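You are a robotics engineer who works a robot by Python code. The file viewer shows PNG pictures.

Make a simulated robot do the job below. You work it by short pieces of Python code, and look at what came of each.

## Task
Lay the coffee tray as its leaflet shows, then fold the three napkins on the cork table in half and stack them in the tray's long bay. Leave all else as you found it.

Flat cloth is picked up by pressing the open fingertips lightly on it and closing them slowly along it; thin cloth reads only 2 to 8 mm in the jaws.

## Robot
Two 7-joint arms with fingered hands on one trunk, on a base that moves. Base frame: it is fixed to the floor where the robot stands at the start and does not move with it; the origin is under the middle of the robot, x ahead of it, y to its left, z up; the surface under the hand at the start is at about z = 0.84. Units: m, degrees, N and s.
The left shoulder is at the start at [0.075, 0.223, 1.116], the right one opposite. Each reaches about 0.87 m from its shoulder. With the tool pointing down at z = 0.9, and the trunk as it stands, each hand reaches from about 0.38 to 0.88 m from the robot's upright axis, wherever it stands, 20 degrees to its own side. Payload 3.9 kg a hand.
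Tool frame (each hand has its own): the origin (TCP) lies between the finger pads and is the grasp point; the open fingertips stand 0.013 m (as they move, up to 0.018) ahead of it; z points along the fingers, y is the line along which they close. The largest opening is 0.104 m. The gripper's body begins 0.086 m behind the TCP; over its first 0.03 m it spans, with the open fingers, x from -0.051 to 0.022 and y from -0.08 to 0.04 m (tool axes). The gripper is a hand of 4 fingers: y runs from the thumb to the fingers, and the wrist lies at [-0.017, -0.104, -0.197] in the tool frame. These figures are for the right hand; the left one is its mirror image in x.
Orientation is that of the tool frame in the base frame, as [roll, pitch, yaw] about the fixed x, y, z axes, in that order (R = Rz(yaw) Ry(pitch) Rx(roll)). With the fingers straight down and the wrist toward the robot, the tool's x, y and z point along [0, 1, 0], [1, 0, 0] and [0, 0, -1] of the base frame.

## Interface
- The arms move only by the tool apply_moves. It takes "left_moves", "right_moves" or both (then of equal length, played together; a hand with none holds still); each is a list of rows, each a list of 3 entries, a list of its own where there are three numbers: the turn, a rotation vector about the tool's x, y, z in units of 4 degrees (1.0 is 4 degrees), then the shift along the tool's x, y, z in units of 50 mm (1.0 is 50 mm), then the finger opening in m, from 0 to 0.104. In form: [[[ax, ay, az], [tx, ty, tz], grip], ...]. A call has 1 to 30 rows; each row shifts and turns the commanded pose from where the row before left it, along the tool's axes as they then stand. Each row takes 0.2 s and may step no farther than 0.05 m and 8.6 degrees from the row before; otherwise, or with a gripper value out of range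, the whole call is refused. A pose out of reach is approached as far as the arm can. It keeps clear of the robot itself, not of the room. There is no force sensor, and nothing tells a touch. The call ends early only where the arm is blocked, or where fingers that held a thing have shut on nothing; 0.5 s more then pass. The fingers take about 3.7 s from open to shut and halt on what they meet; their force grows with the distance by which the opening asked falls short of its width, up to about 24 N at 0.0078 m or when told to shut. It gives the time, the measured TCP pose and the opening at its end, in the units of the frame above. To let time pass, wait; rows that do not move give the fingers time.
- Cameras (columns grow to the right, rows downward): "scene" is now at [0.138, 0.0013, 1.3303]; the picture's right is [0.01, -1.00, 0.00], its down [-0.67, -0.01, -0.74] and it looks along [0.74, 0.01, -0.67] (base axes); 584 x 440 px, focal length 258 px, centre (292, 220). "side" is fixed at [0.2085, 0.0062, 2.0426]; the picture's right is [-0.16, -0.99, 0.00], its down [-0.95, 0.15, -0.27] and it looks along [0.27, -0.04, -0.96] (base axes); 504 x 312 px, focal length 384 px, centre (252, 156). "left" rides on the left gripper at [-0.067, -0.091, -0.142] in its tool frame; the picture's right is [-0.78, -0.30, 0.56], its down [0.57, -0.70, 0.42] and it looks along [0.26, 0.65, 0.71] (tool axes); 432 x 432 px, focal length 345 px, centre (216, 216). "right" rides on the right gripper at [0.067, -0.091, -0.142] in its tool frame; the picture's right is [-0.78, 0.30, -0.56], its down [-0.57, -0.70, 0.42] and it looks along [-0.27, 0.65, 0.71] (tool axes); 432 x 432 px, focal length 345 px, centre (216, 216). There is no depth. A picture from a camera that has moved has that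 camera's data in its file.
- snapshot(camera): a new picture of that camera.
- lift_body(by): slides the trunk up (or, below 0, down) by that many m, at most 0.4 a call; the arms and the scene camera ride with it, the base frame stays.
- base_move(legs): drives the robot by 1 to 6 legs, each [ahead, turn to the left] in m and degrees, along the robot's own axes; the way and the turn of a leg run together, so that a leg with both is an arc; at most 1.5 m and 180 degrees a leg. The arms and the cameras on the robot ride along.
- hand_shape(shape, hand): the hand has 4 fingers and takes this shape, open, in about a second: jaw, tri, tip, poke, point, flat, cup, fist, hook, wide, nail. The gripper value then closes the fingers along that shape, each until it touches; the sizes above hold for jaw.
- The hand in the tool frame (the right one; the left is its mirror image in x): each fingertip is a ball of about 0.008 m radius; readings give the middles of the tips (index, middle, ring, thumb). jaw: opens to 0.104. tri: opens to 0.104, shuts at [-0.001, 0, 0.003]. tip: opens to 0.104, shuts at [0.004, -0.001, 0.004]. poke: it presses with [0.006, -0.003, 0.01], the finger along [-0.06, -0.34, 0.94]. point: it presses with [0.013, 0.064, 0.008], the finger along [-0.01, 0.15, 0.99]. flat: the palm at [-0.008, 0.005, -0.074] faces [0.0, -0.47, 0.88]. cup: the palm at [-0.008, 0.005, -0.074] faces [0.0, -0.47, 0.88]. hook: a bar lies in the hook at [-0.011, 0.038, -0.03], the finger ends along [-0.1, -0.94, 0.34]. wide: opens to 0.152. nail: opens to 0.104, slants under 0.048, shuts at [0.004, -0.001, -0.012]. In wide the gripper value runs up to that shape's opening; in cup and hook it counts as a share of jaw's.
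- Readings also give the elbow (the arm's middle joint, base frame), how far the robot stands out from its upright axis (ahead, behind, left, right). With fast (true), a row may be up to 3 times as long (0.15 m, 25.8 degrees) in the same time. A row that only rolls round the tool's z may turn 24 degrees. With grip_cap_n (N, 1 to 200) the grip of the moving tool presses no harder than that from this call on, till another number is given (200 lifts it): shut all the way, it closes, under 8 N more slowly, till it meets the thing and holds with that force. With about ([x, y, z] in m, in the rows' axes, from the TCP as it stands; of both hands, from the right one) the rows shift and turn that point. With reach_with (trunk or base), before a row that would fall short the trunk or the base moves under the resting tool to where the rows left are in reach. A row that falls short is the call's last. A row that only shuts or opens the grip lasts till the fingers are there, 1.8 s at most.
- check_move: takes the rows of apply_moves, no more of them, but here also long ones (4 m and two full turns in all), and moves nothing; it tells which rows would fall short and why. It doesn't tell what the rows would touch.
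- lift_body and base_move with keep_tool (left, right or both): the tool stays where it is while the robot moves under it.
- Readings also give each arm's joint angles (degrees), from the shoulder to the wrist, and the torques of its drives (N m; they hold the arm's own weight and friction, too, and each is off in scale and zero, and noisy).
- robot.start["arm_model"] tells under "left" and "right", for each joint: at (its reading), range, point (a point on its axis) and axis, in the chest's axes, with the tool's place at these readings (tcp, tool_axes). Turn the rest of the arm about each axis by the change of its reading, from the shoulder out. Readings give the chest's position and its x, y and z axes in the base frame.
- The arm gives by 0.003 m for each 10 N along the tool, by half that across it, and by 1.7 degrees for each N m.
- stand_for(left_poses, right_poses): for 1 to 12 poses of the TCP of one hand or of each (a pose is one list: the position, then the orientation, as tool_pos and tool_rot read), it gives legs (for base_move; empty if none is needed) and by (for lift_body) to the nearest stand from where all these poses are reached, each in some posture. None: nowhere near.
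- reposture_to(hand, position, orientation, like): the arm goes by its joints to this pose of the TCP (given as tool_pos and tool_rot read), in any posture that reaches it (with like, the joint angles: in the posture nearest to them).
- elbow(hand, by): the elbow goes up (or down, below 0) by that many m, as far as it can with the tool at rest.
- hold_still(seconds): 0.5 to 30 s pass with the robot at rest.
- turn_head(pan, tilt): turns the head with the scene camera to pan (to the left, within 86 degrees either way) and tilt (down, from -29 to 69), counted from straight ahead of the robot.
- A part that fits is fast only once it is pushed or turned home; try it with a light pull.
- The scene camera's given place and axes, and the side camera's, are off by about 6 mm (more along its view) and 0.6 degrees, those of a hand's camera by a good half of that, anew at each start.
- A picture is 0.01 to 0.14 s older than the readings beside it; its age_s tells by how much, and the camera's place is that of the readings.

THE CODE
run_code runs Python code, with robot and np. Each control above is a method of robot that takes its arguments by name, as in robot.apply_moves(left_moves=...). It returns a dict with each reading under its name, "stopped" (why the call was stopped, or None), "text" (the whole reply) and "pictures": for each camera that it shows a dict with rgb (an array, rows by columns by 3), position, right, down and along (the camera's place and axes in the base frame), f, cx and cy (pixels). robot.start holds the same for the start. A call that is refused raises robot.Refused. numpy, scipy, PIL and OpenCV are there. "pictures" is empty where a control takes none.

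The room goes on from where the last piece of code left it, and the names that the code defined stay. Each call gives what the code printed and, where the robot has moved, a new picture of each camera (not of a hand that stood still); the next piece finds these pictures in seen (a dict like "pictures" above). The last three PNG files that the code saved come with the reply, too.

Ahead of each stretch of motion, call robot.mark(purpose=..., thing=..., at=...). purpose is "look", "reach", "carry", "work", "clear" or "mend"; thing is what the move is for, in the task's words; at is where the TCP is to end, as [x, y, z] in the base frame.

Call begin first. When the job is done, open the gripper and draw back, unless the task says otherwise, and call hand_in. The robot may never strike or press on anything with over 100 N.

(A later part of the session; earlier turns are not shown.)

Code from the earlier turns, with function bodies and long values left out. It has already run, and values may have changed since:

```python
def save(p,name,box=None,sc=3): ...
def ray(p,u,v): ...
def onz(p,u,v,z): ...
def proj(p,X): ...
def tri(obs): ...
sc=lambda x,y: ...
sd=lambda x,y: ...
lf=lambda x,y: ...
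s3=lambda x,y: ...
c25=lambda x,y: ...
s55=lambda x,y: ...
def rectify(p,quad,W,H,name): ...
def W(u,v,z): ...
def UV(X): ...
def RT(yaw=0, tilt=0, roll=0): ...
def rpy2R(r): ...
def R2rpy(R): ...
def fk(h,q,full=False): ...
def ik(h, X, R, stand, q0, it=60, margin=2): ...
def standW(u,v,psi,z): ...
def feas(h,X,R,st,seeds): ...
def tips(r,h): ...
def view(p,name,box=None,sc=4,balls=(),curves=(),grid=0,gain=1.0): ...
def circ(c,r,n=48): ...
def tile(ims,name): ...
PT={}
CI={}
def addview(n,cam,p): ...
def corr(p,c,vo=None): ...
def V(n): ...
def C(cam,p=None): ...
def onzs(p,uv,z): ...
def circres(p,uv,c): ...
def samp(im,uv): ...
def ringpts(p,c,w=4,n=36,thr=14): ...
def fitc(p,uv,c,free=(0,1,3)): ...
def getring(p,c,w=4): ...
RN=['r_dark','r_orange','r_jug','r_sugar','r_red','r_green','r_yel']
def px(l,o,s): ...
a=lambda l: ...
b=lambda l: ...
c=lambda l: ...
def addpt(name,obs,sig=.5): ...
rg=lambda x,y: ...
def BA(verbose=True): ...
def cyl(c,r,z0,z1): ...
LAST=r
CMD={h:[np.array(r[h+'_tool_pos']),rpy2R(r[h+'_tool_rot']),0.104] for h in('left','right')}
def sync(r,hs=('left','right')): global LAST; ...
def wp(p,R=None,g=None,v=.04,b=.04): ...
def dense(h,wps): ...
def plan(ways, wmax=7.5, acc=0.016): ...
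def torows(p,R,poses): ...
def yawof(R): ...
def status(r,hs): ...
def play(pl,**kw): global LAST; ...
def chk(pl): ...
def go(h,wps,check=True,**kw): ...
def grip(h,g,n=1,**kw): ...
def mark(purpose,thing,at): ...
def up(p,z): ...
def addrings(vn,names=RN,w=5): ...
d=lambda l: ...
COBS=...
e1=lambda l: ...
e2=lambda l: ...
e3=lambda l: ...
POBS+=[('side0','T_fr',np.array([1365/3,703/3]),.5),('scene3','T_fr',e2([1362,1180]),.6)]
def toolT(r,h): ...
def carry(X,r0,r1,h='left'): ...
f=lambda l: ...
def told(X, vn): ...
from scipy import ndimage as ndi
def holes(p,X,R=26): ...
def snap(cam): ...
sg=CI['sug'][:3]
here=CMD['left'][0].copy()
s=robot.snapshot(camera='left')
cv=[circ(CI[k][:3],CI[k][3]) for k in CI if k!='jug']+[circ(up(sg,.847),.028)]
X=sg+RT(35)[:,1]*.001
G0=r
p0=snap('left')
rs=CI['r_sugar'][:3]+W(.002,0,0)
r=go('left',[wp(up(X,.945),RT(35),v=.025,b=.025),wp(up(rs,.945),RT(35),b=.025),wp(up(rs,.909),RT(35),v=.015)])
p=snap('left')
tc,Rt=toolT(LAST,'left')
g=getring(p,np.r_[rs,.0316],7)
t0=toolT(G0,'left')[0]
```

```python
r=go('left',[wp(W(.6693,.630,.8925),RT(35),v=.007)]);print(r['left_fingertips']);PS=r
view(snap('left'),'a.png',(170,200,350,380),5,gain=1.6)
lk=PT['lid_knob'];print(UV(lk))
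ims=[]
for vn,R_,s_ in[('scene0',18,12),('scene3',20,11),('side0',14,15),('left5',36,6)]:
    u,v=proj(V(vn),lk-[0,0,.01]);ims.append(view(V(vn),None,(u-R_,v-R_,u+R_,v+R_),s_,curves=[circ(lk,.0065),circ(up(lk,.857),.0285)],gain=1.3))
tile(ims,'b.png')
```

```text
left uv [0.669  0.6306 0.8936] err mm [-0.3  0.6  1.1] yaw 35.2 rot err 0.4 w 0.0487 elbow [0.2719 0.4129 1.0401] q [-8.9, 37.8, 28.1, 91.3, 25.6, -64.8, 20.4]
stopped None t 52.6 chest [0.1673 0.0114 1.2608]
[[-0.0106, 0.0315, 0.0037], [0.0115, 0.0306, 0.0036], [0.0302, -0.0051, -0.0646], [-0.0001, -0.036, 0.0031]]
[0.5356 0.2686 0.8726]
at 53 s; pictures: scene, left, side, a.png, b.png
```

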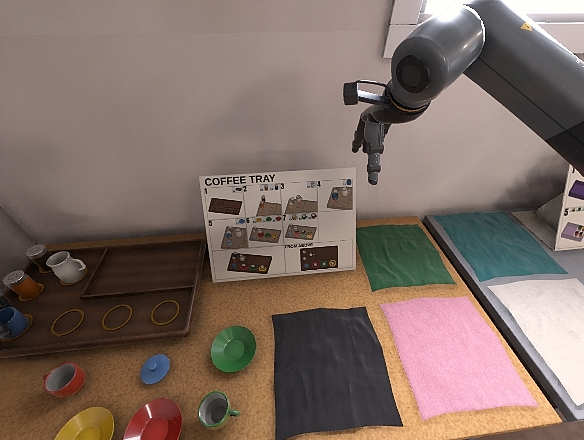

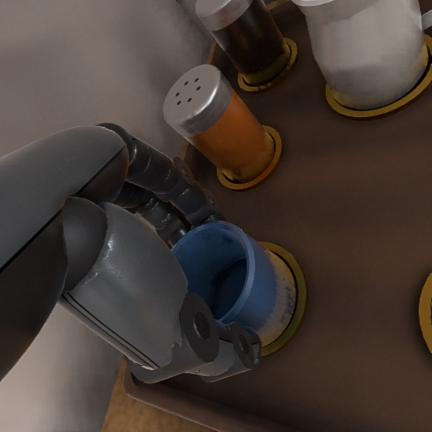

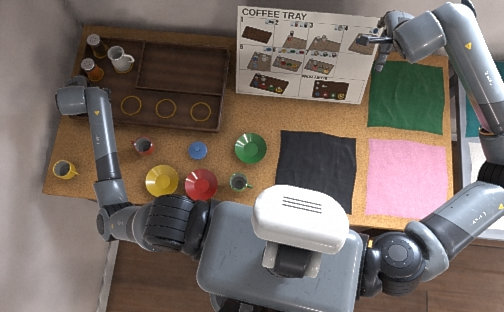

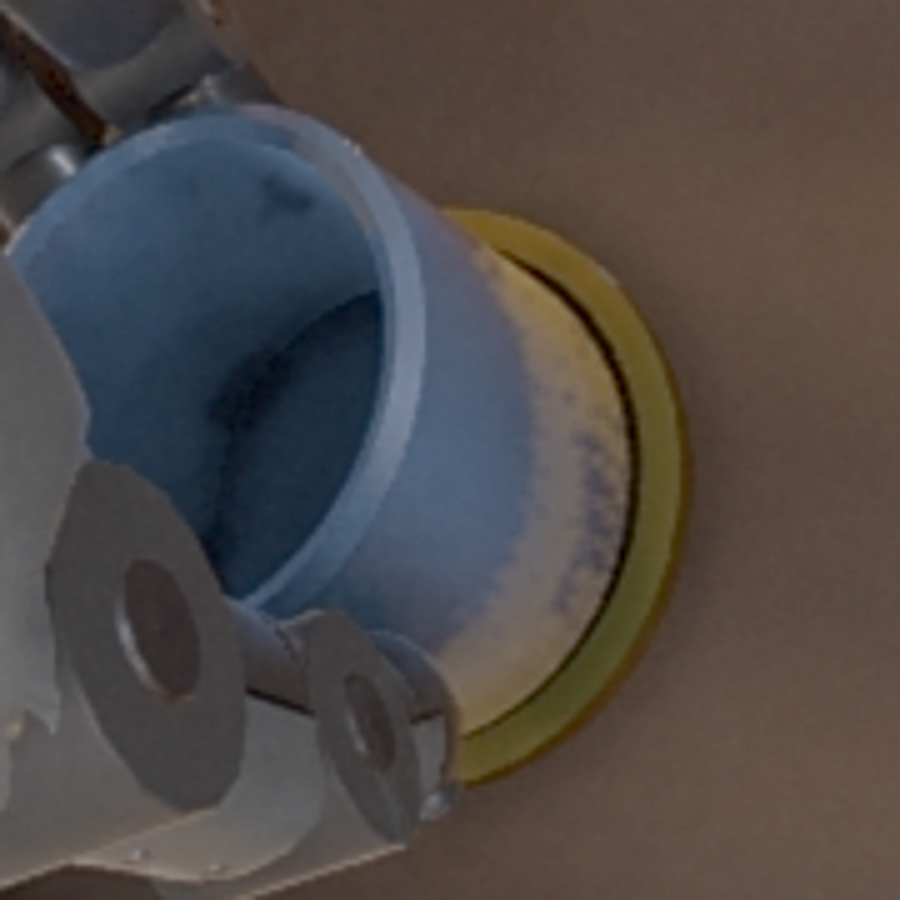

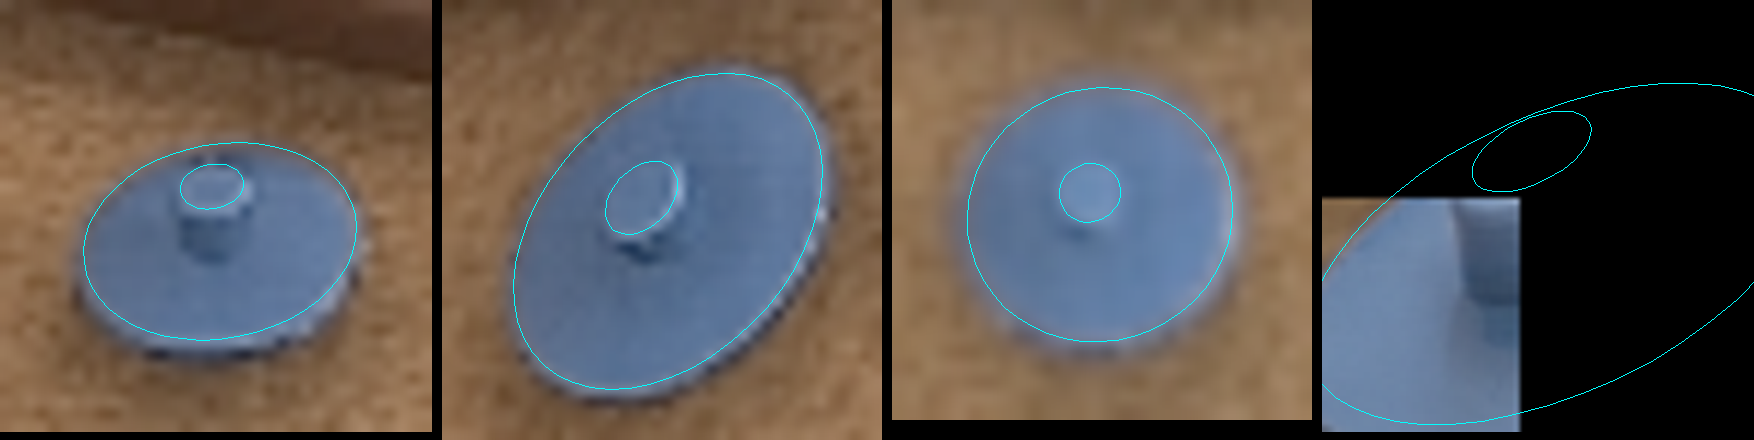

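```python
here=CMD['left'][0].copy();BOWL=toolT(PS,'left')[0]-RT(35)[:,1]*.0008
mark('clear','sugar bowl',up(here,.95))
r=grip('left',.072)
mark('reach','sugar bowl lid',up(lk,.872))
r=go('left',[wp(up(here,.96),RT(35),v=.03,b=.03),wp(up(lk+W(.152,-.02,0),.95),RT(0),.036)])
r=robot.base_move(legs=[[-0.153,0]]);sync(r);status(r,['left'])
r=robot.turn_head(pan=27,tilt=45);print(r['head pan, tilt'])
```

```text
left uv [0.6689 0.6303 0.8921] err mm [-0.4  0.3 -0.4] yaw 35.2 rot err 0.3 w 0.0718 elbow [0.2723 0.412  1.0401] q [-8.8, 37.7, 28.1, 91.2, 25.5, -64.7, 20.4]
stopped None t 53.9 chest [0.1672 0.0113 1.2607]
left uv [0.6874 0.2483 0.9507] err mm [-0.2 -0.3  0.7] yaw -0.2 rot err 0.2 w 0.0357 elbow [0.2784 0.3647 1.008 ] q [-6.5, 30.0, -6.5, 129.9, 14.0, -82.8, 28.4]
stopped None t 57.1 chest [0.1672 0.0112 1.2608]
left uv [0.5339 0.2687 0.9513] err mm [0. 0. 0.] yaw -0.1 rot err 0.0 w 0.0363 elbow [0.1265 0.3843 1.0082] q [-6.6, 30.0, -6.4, 129.9, 14.1, -82.7, 28.3]
stopped None t 59.0 chest [0.0127 0.0315 1.2609]
[27.0, 44.9]
at 60 s; pictures: scene, right, left, side
```

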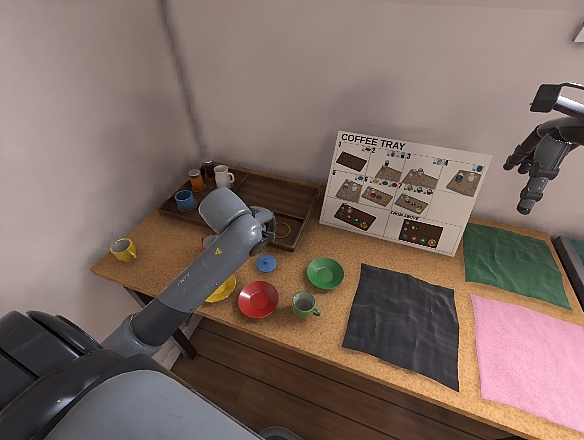

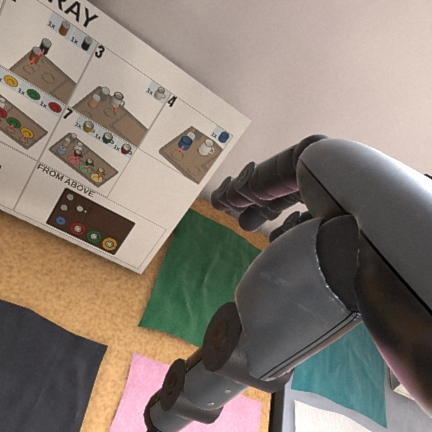

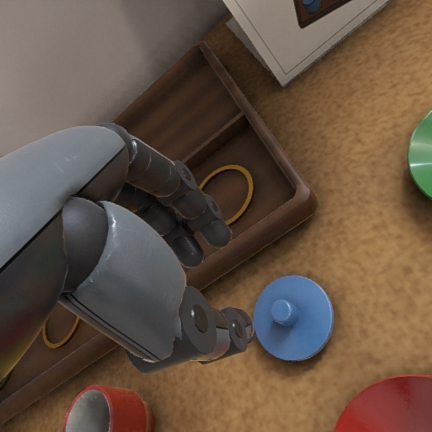

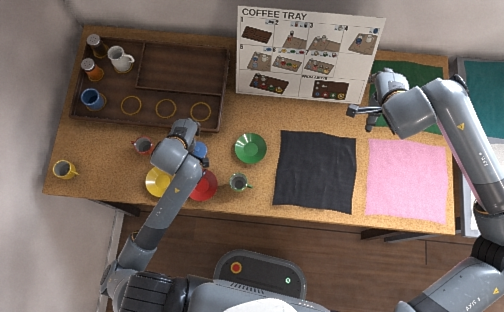

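```python
addview('left10','left',seen['left']);L10=LAST;addview('scene10','scene',seen['scene']);addview('right10','right',seen['right'])
addrings('left10',['r_yel','r_green','r_red'],w=6)
p=V('left10')
view(p,'a.png',(235,260,355,380),9,curves=[circ(lk,.0075),circ(up(lk,.856),.030)],gain=1.3,grid=10)
view(V('right10'),'b.png',(0,100,432,432),3,[(PT[k],.001) for k in PT],gain=1.3,grid=20)
```

```text
left10 r_yel 23 [-0.9 -1. ] 0.09
left10 r_red 16 [-1.7 -2.4] 0.33
at 60 s; pictures: a.png, b.png
```

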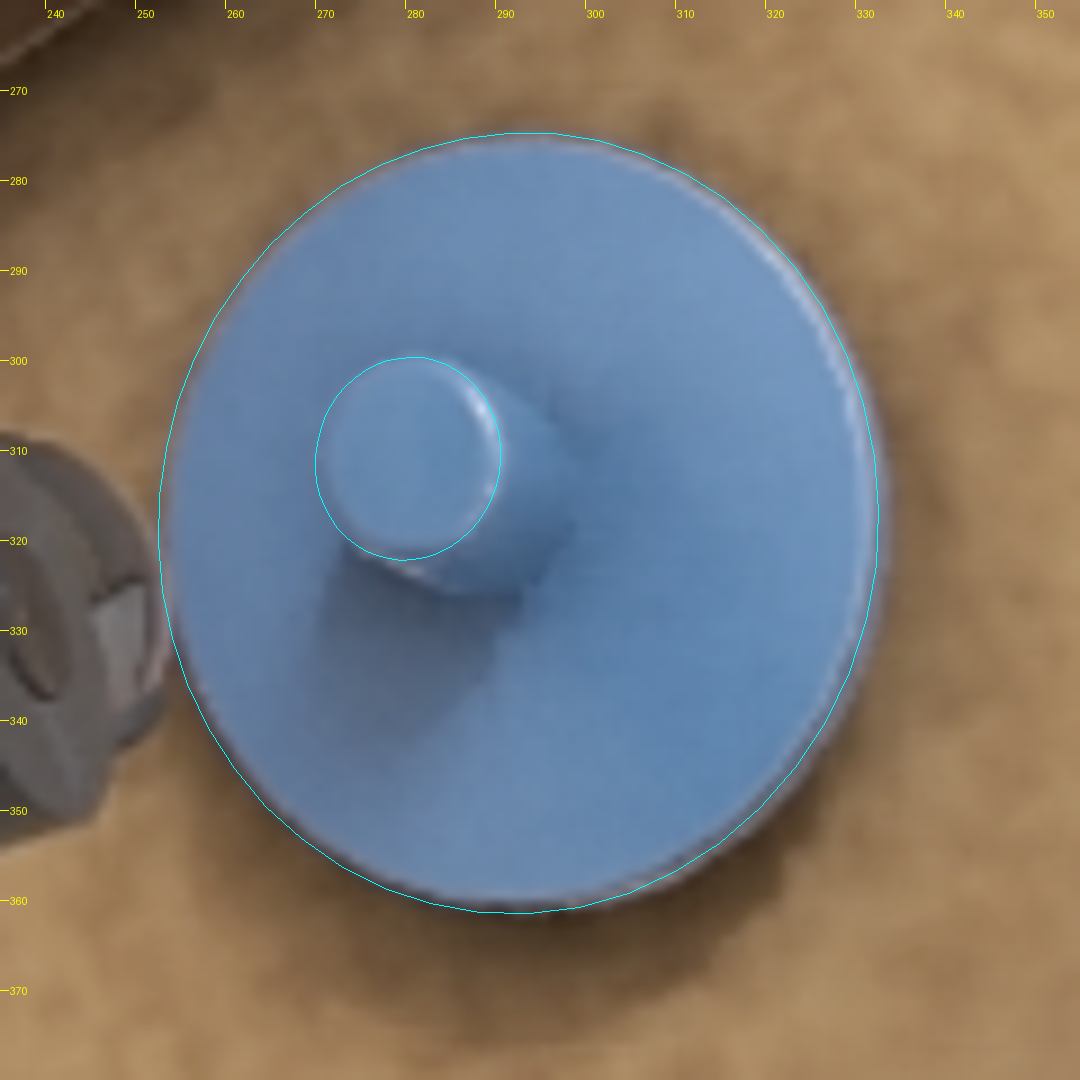

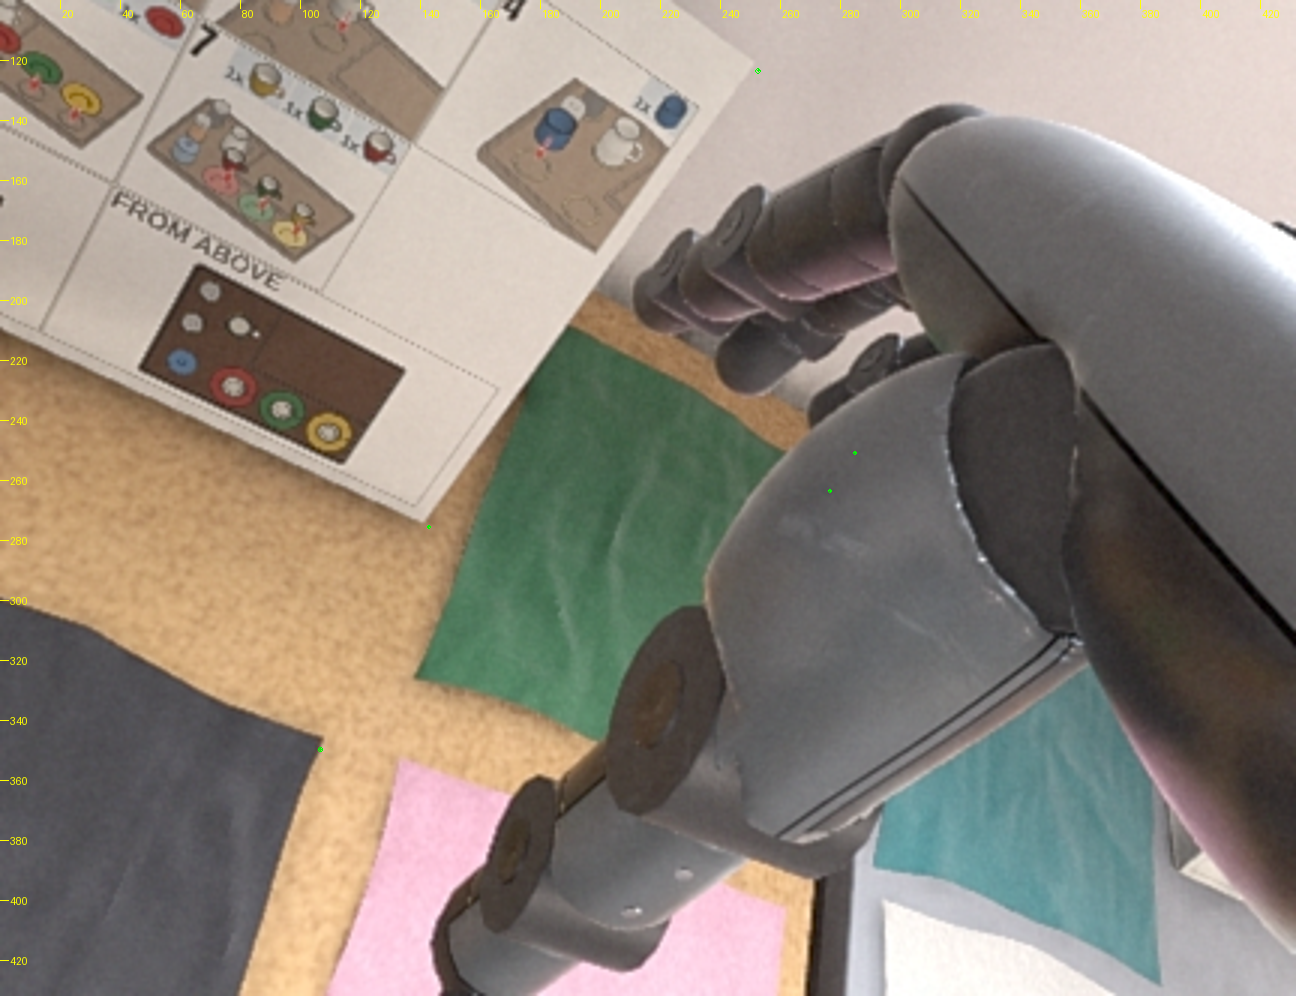

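```python
X=W(.5371,.2675,0)
r=go('left',[wp(up(X,.89),RT(0),.032,v=.025,b=.005),wp(up(X,.8715),RT(0),.032,v=.01)])
r=grip('left',0.0,1,grip_cap_n=8);G0=r;print(r['left_fingertips'])
p0=snap('left');t0=toolT(G0,'left')[0]
view(p0,'a.png',(150,200,330,380),5,[(t_,.008) for t_ in tips(LAST,'left')],curves=[circ(up(t0,.8726),.0075),circ(up(t0,.856),.0297)],gain=1.3)
```

```text
left uv [0.5381 0.2668 0.8709] err mm [ 1.  -0.7 -0.6] yaw -0.1 rot err 0.2 w 0.0332 elbow [0.1035 0.3732 1.0009] q [-10.4, 27.3, -10.8, 120.4, 8.4, -69.7, 28.3]
stopped None t 61.8 chest [0.0148 0.0311 1.2608]
left uv [0.5384 0.267  0.8711] err mm [ 1.3 -0.5 -0.4] yaw -0.1 rot err 0.2 w 0.0088 elbow [0.1035 0.3732 1.0009] q [-10.4, 27.3, -10.8, 120.4, 8.4, -69.7, 28.3]
stopped None t 63.9 chest [0.0149 0.0311 1.2608]
[[-0.0083, 0.011, 0.0037], [0.0106, 0.0109, 0.0025], [0.0307, -0.0069, -0.0601], [-0.0003, -0.0119, 0.0021]]
at 64 s; pictures: scene, left, side, a.png
```

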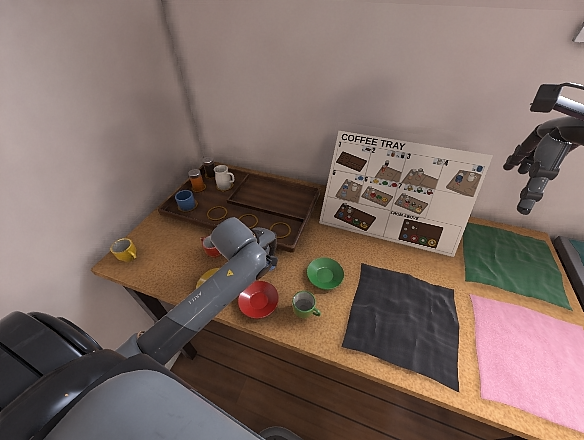

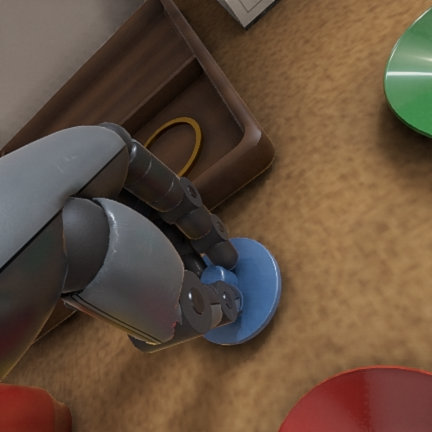

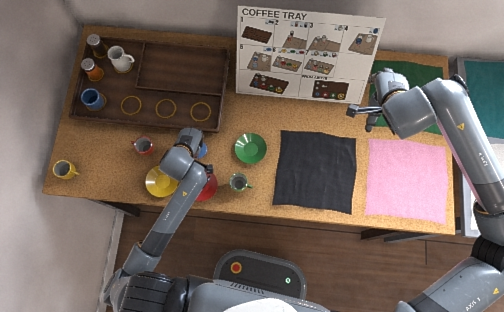

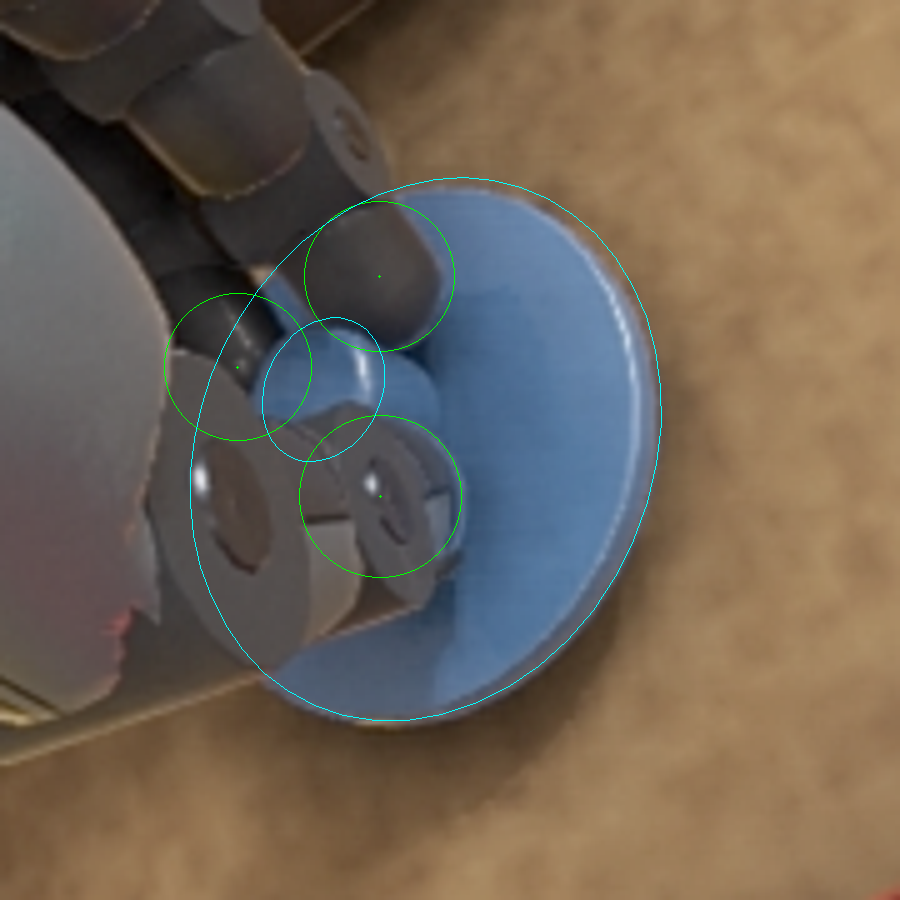

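```python
mark('carry','sugar bowl lid',up(BOWL,.924))
r=go('left',[wp(up(X,.965),RT(0),v=.025,b=.035),wp(up(BOWL,.975),RT(30),b=.03),wp(up(BOWL,.945),RT(30),v=.015)])
print(r['left_fingertips'])
p=snap('left');tc,Rt=toolT(LAST,'left')
view(p,'a.png',(150,200,330,380),6,curves=[circ(tc+[0,0,.856-t0[2]],.0297),circ(up(BOWL,.9046),.0285),circ(CI['r_sugar'][:3],.0316)],gain=1.6,grid=10)
g=getring(p,CI['r_sugar'],7);print('ring',UV(g[1][:3]),g[1][3],g[2],len(g[0])) if g else print('none')
```

```text
left uv [0.6704 0.6299 0.9439] err mm [ 2.  -0.3 -1.1] yaw 29.7 rot err 0.4 w 0.0088 elbow [0.2627 0.432  1.0949] q [21.1, 46.6, 13.7, 63.9, 26.7, -64.0, 16.8]
stopped None t 67.9 chest [0.015  0.0313 1.2608]
[[-0.0083, 0.011, 0.0037], [0.0106, 0.0109, 0.0025], [0.03, -0.0051, -0.0644], [-0.0003, -0.0119, 0.0021]]
none
at 68 s; pictures: scene, left, side, a.png
```

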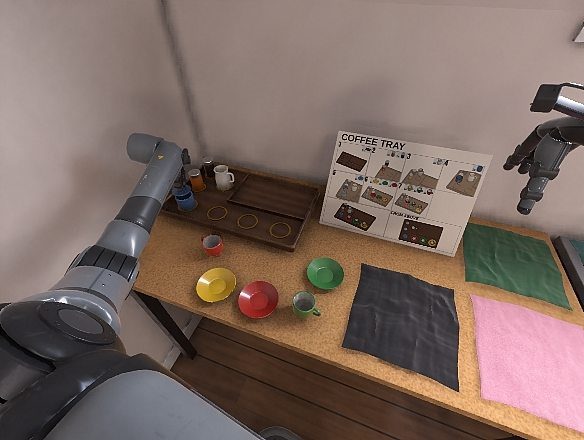

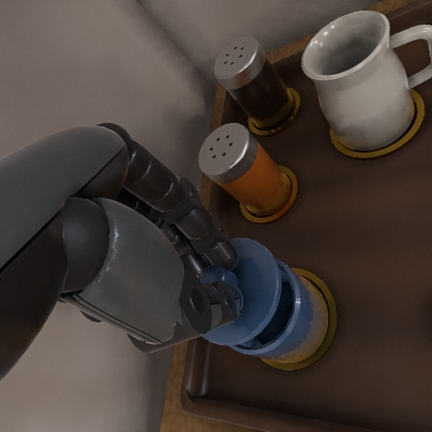

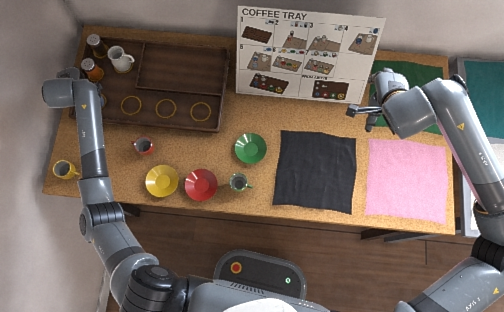

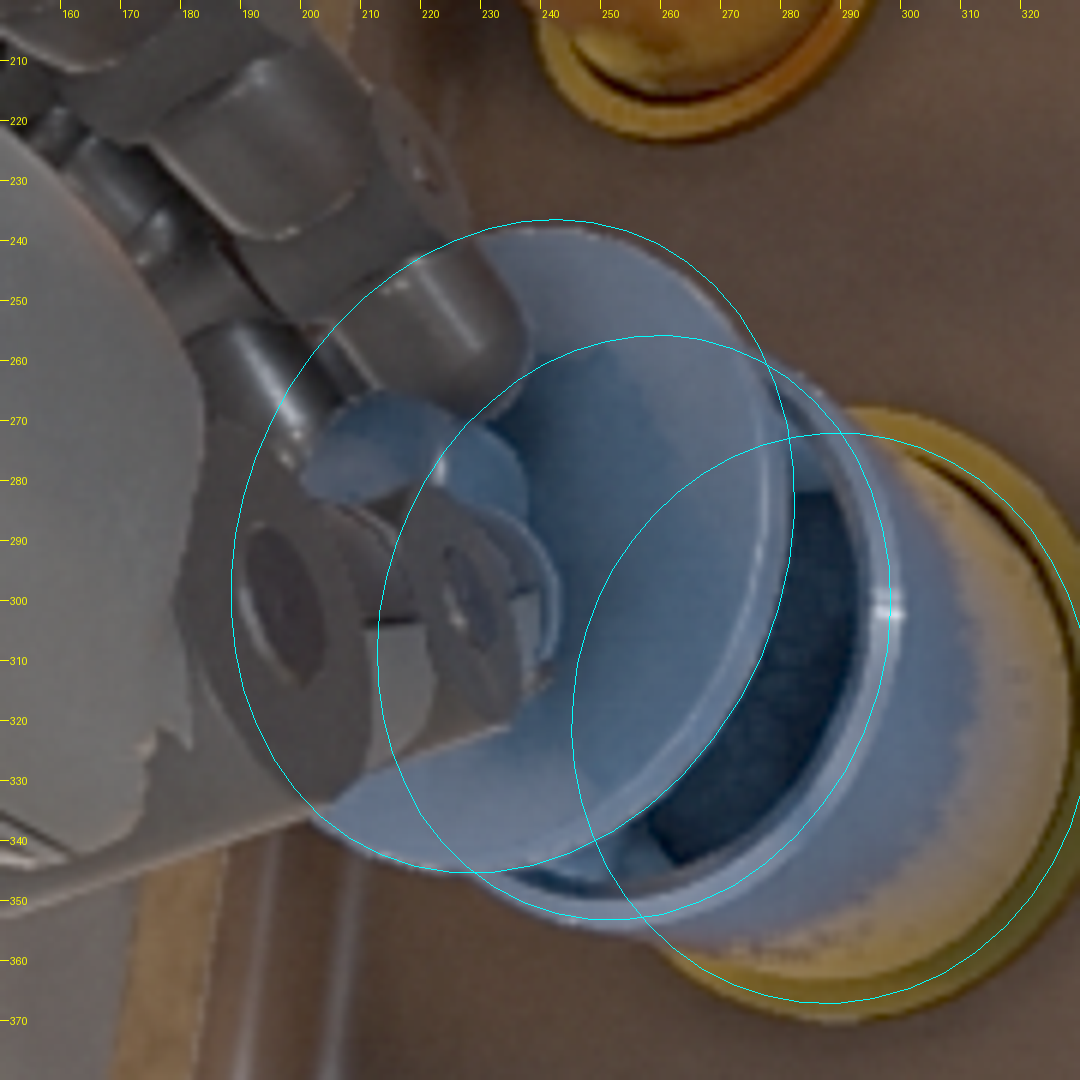

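```python
sync(LAST,['left'])
tg=W(.6692,.6289,0)
r=go('left',[wp(up(tg,.933),RT(30),v=.008,b=.003),wp(up(tg,.9225),RT(30),v=.005)]);print(r['left_fingertips'])
p=snap('left');tc,Rt=toolT(LAST,'left')
view(p,'a.png',(150,200,330,380),6,curves=[circ(up(W(.6686,.6292,0),.9086),.0297)],gain=1.6,grid=10)
```

```text
left uv [0.6693 0.629  0.9258] err mm [0.1 0.1 3.3] yaw 30.0 rot err 0.3 w 0.0088 elbow [0.2637 0.4284 1.0912] q [21.2, 45.7, 13.2, 61.6, 26.5, -61.9, 16.7]
stopped None t 69.0 chest [0.0141 0.0303 1.261 ]
[[-0.008, 0.0098, 0.0043], [0.0106, 0.0109, 0.0025], [0.03, -0.0051, -0.0644], [-0.0003, -0.0119, 0.0021]]
at 69 s; pictures: scene, left, side, a.png
```

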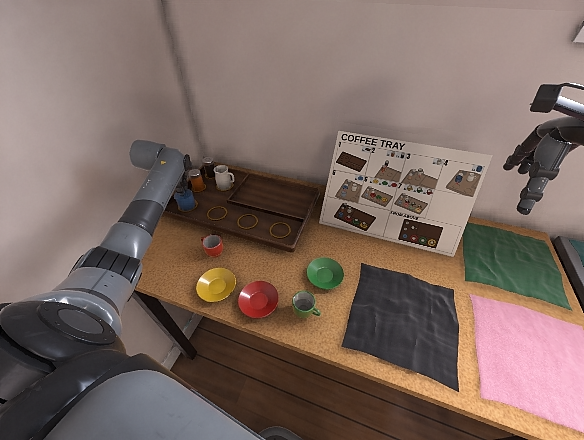

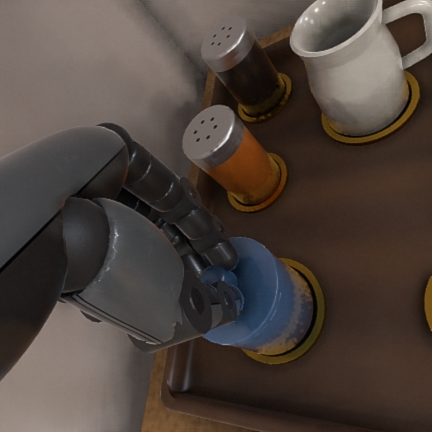

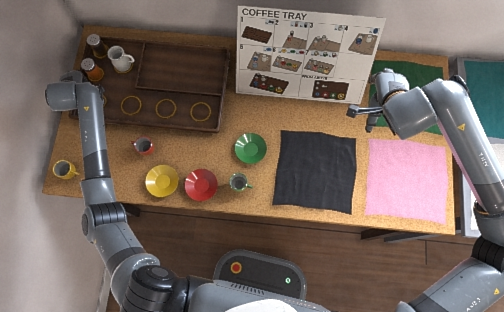

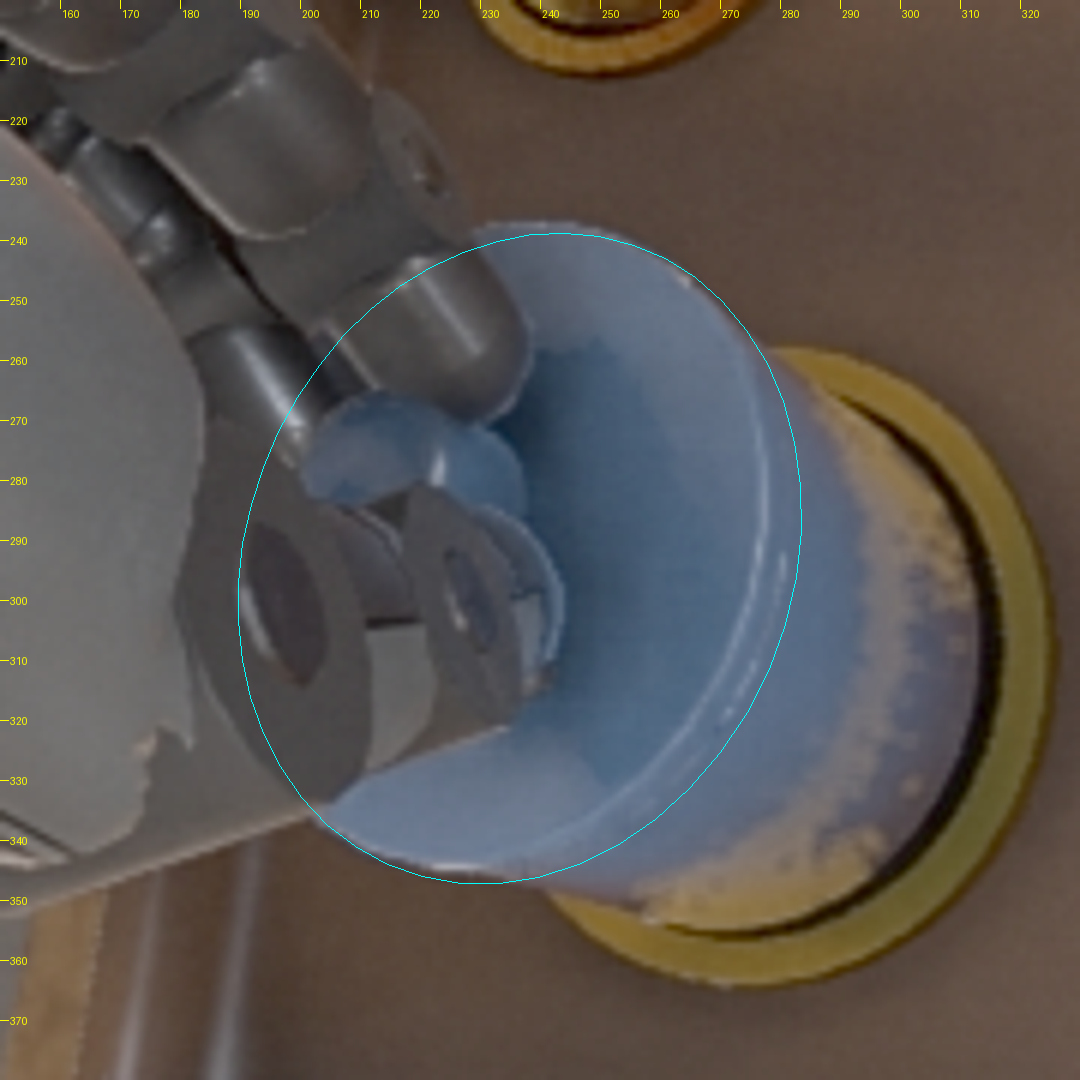

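```python
def chan(p,col):
    a=p['rgb'].astype(float)+8;s=a.sum(2)
    if col=='g': return (a[...,1]-a[...,0])/s
    if col=='r': return (a[...,0]+0.6*a[...,2]-2.0*a[...,1])/s
    if col=='y': return (a[...,1]-a[...,2]-.7*(a[...,0]-a[...,1]))/s
    if col=='b': return (a[...,2]-a[...,0])/s
def edgepts(p,c,im,w=4,n=48,thr=.02):
    q=proj(p,circ(c[:3],c[3],n))[:-1];t=np.roll(q,-1,0)-np.roll(q,1,0);nn=np.c_[t[:,1],-t[:,0]];nn/=np.linalg.norm(nn,axis=1)[:,None]
    nn*=np.sign(((q-q.mean(0))*nn).sum(1))[:,None];s=np.arange(-w,w+.01,.25);out=[]
    for qi,ni,ti in zip(q,nn,t):
        L=qi+s[:,None]*ni;ti=ti/np.linalg.norm(ti)
        if L.min()<1 or L[:,0].max()>im.shape[1]-1 or L[:,1].max()>im.shape[0]-1: continue
        v=sum(samp(im,L+k*ti) for k in(-1,0,1))/3;dv=-np.gradient(ndi.gaussian_filter1d(v,2),s);i=dv.argmax()
        if dv[i]<thr or i<2 or i>len(s)-3: continue
        out.append(qi+ni*s[i])
    return np.array(out).reshape(-1,2)
def getedge(p,c,col,w=4):
    im=chan(p,col);uv=edgepts(p,c,im,w+2)
    if len(uv)<8: return None
    c1,_=fitc(p,uv,c,(0,1) if len(uv)<30 else (0,1,3));uv=edgepts(p,c1,im,w-1)
    if len(uv)<8: return None
    c1,e=fitc(p,uv,c1);k=np.abs(circres(p,uv,c1))<1
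    return uv[k],c1,e
addview('scene11','scene',seen['scene']);addrings('scene11',['r_red','r_green','r_yel'],w=3.5)
for k,col in(('ys','y'),('rs','r'),('gs','g')):
    CI[k]=np.r_[PT[k[0]+'saucer_c'][:2],.862,.05]
    for vn in ['scene0','side0','scene3','scene11','left0','left5','left10']:
        if (CI[k][:3]-V(vn)['position'])@V(vn)['along']<.05: continue
        g=getedge(V(vn),CI[k],col)
        if g and len(g[0])>=9 and g[2]<.7: print(k,vn,len(g[0]),UV(g[1][:3]),round(g[1][3],4),round(g[2],2));COBS.append((vn,k,g[0],.5))
POBS.append(('left10','lid_knob',np.array([280.5,310.8]),.5))
BA(False)
for k in('ys','rs','gs'):print(k,UV(CI[k][:3]),CI[k][3],UV(PT[k[0]+'saucer_c']))
for k in RN:print(k,UV(CI[k][:3]),CI[k][3])
cv=[circ(CI[k][:3],CI[k][3]) for k in('ys','rs','gs')]
tile([view(V('left5'),None,(340,80,432,260),5,curves=cv),view(V('left0'),None,(340,180,432,360),5,curves=cv),view(V('left10'),None,(320,90,432,432),2.7,curves=cv)],'a.png')
view(V('scene0'),'b.png',(150,215,345,310),7.5,curves=cv)
```

```text
scene11 r_red 33 [-0.1  0.2] 0.15
scene11 r_green 31 [-0.7  0. ] 0.16
scene11 r_yel 35 [-0.3  0.2] 0.15
ys side0 43 [0.4239 0.3671 0.862 ] 0.0548 0.35
ys scene3 20 [0.4286 0.3659 0.862 ] 0.0494 0.57
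ys scene11 41 [0.4244 0.3686 0.862 ] 0.0533 0.54
ys left0 22 [0.4239 0.3666 0.862 ] 0.0528 0.16
rs scene0 46 [0.4232 0.243  0.862 ] 0.0518 0.55
rs side0 48 [0.4225 0.2438 0.862 ] 0.0521 0.36
rs scene3 27 [0.4241 0.2422 0.862 ] 0.0514 0.46
rs scene11 46 [0.4229 0.2434 0.862 ] 0.0521 0.44
rs left10 9 [0.4246 0.2405 0.862 ] 0.0512 0.51
gs scene0 48 [0.5553 0.0997 0.862 ] 0.0514 0.28
gs side0 48 [0.5565 0.1014 0.862 ] 0.0511 0.15
gs scene3 48 [0.5572 0.0999 0.862 ] 0.0513 0.16
gs scene11 48 [0.556  0.1001 0.862 ] 0.0512 0.16
gs left10 11 [0.5563 0.0977 0.862 ] 0.0532 0.16
ys [0.4234 0.3661 0.8631] 0.053154325560136544 [0.4225 0.3644 0.8521]
rs [0.423  0.2422 0.8619] 0.05196299364101613 [0.4247 0.2423 0.846 ]
gs [0.5573 0.0997 0.8607] 0.05148268952864911 [0.5559 0.0991 0.851 ]
r_dark [0.8585 0.6506 0.8593] 0.024682051457275693
r_orange [0.7697 0.6511 0.8589] 0.024773612595281474
r_jug [0.8143 0.5647 0.859 ] 0.030778757124415107
r_sugar [0.6686 0.6297 0.8591] 0.03165390732907152
r_red [0.6682 0.5101 0.859 ] 0.031758631864250014
r_green [0.6677 0.3935 0.8589] 0.031732539405320115
r_yel [0.6674 0.2768 0.8589] 0.03159284238758881
at 69 s; pictures: a.png, b.png
```

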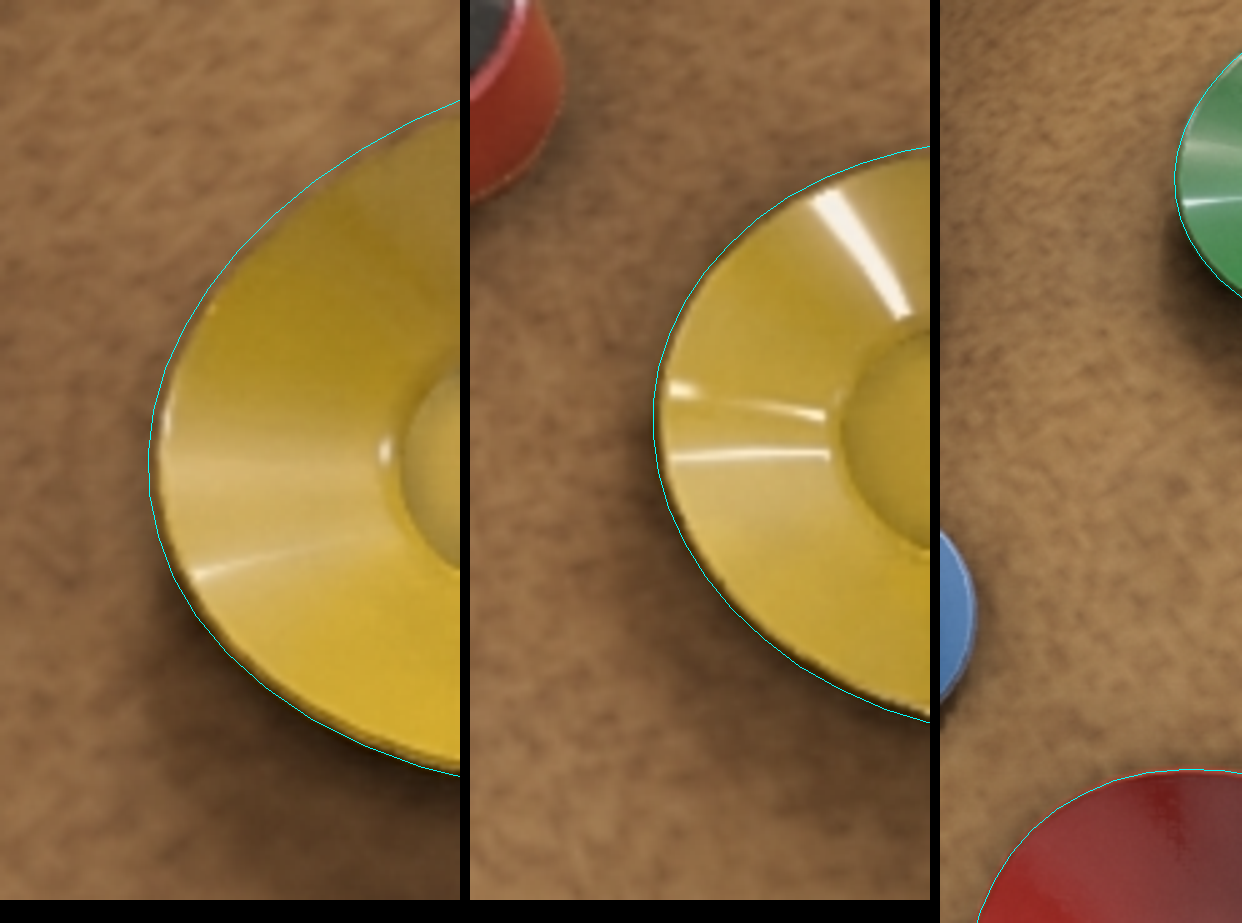

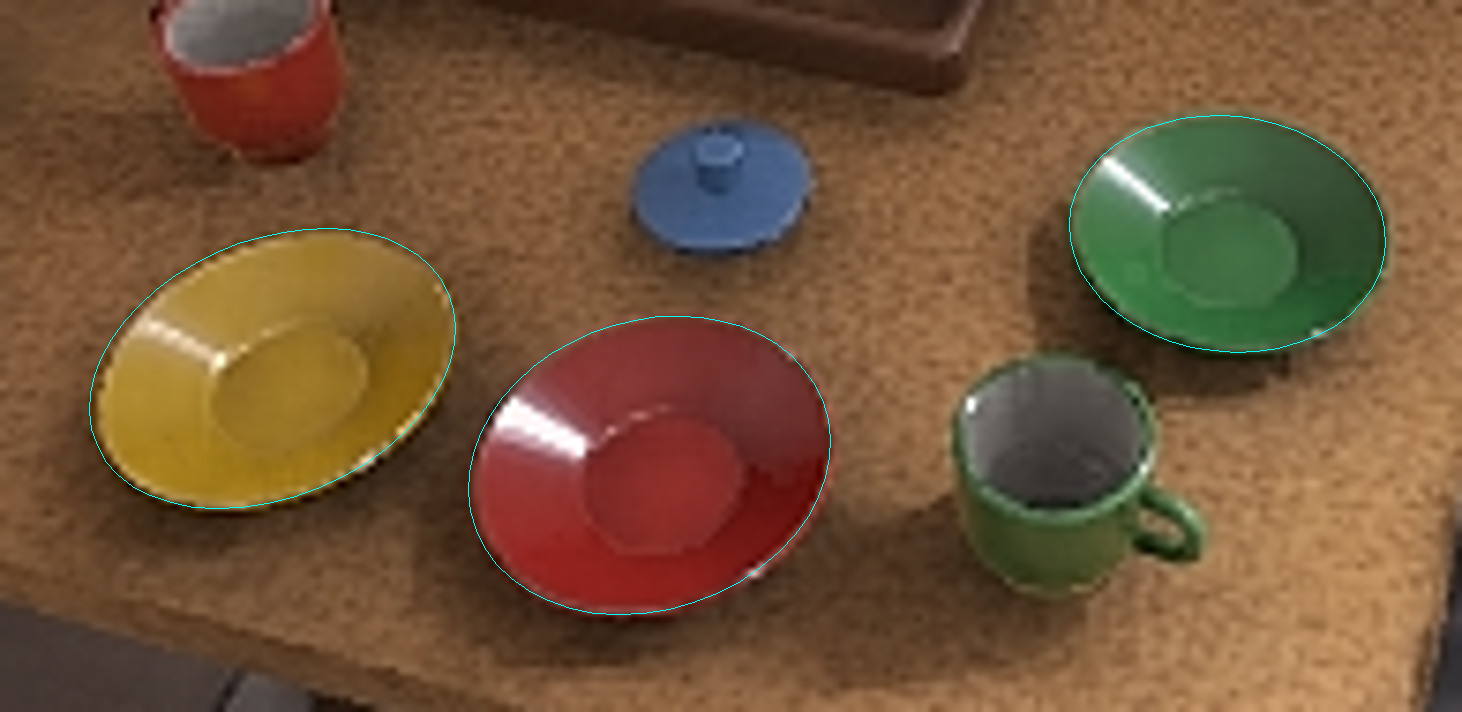

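```python
def rect(u0,u1,v0,v1,z): return np.array([W(u0,v0,z),W(u1,v0,z),W(u1,v1,z),W(u0,v1,z),W(u0,v0,z)])
def dense_line(P,n=12): return np.concatenate([np.linspace(a_,b_,n) for a_,b_ in zip(P[:-1],P[1:])])
view(V('left10'),'a.png',(120,20,340,300),5,gain=1.6,grid=10)
view(V('scene3'),'b.png',(60,225,220,350),9,gain=1.6,grid=10)
view(V('side0'),'c.png',(125,30,235,140),11,gain=1.6,grid=10)
```

```text
at 69 s; pictures: a.png, b.png, c.png
```

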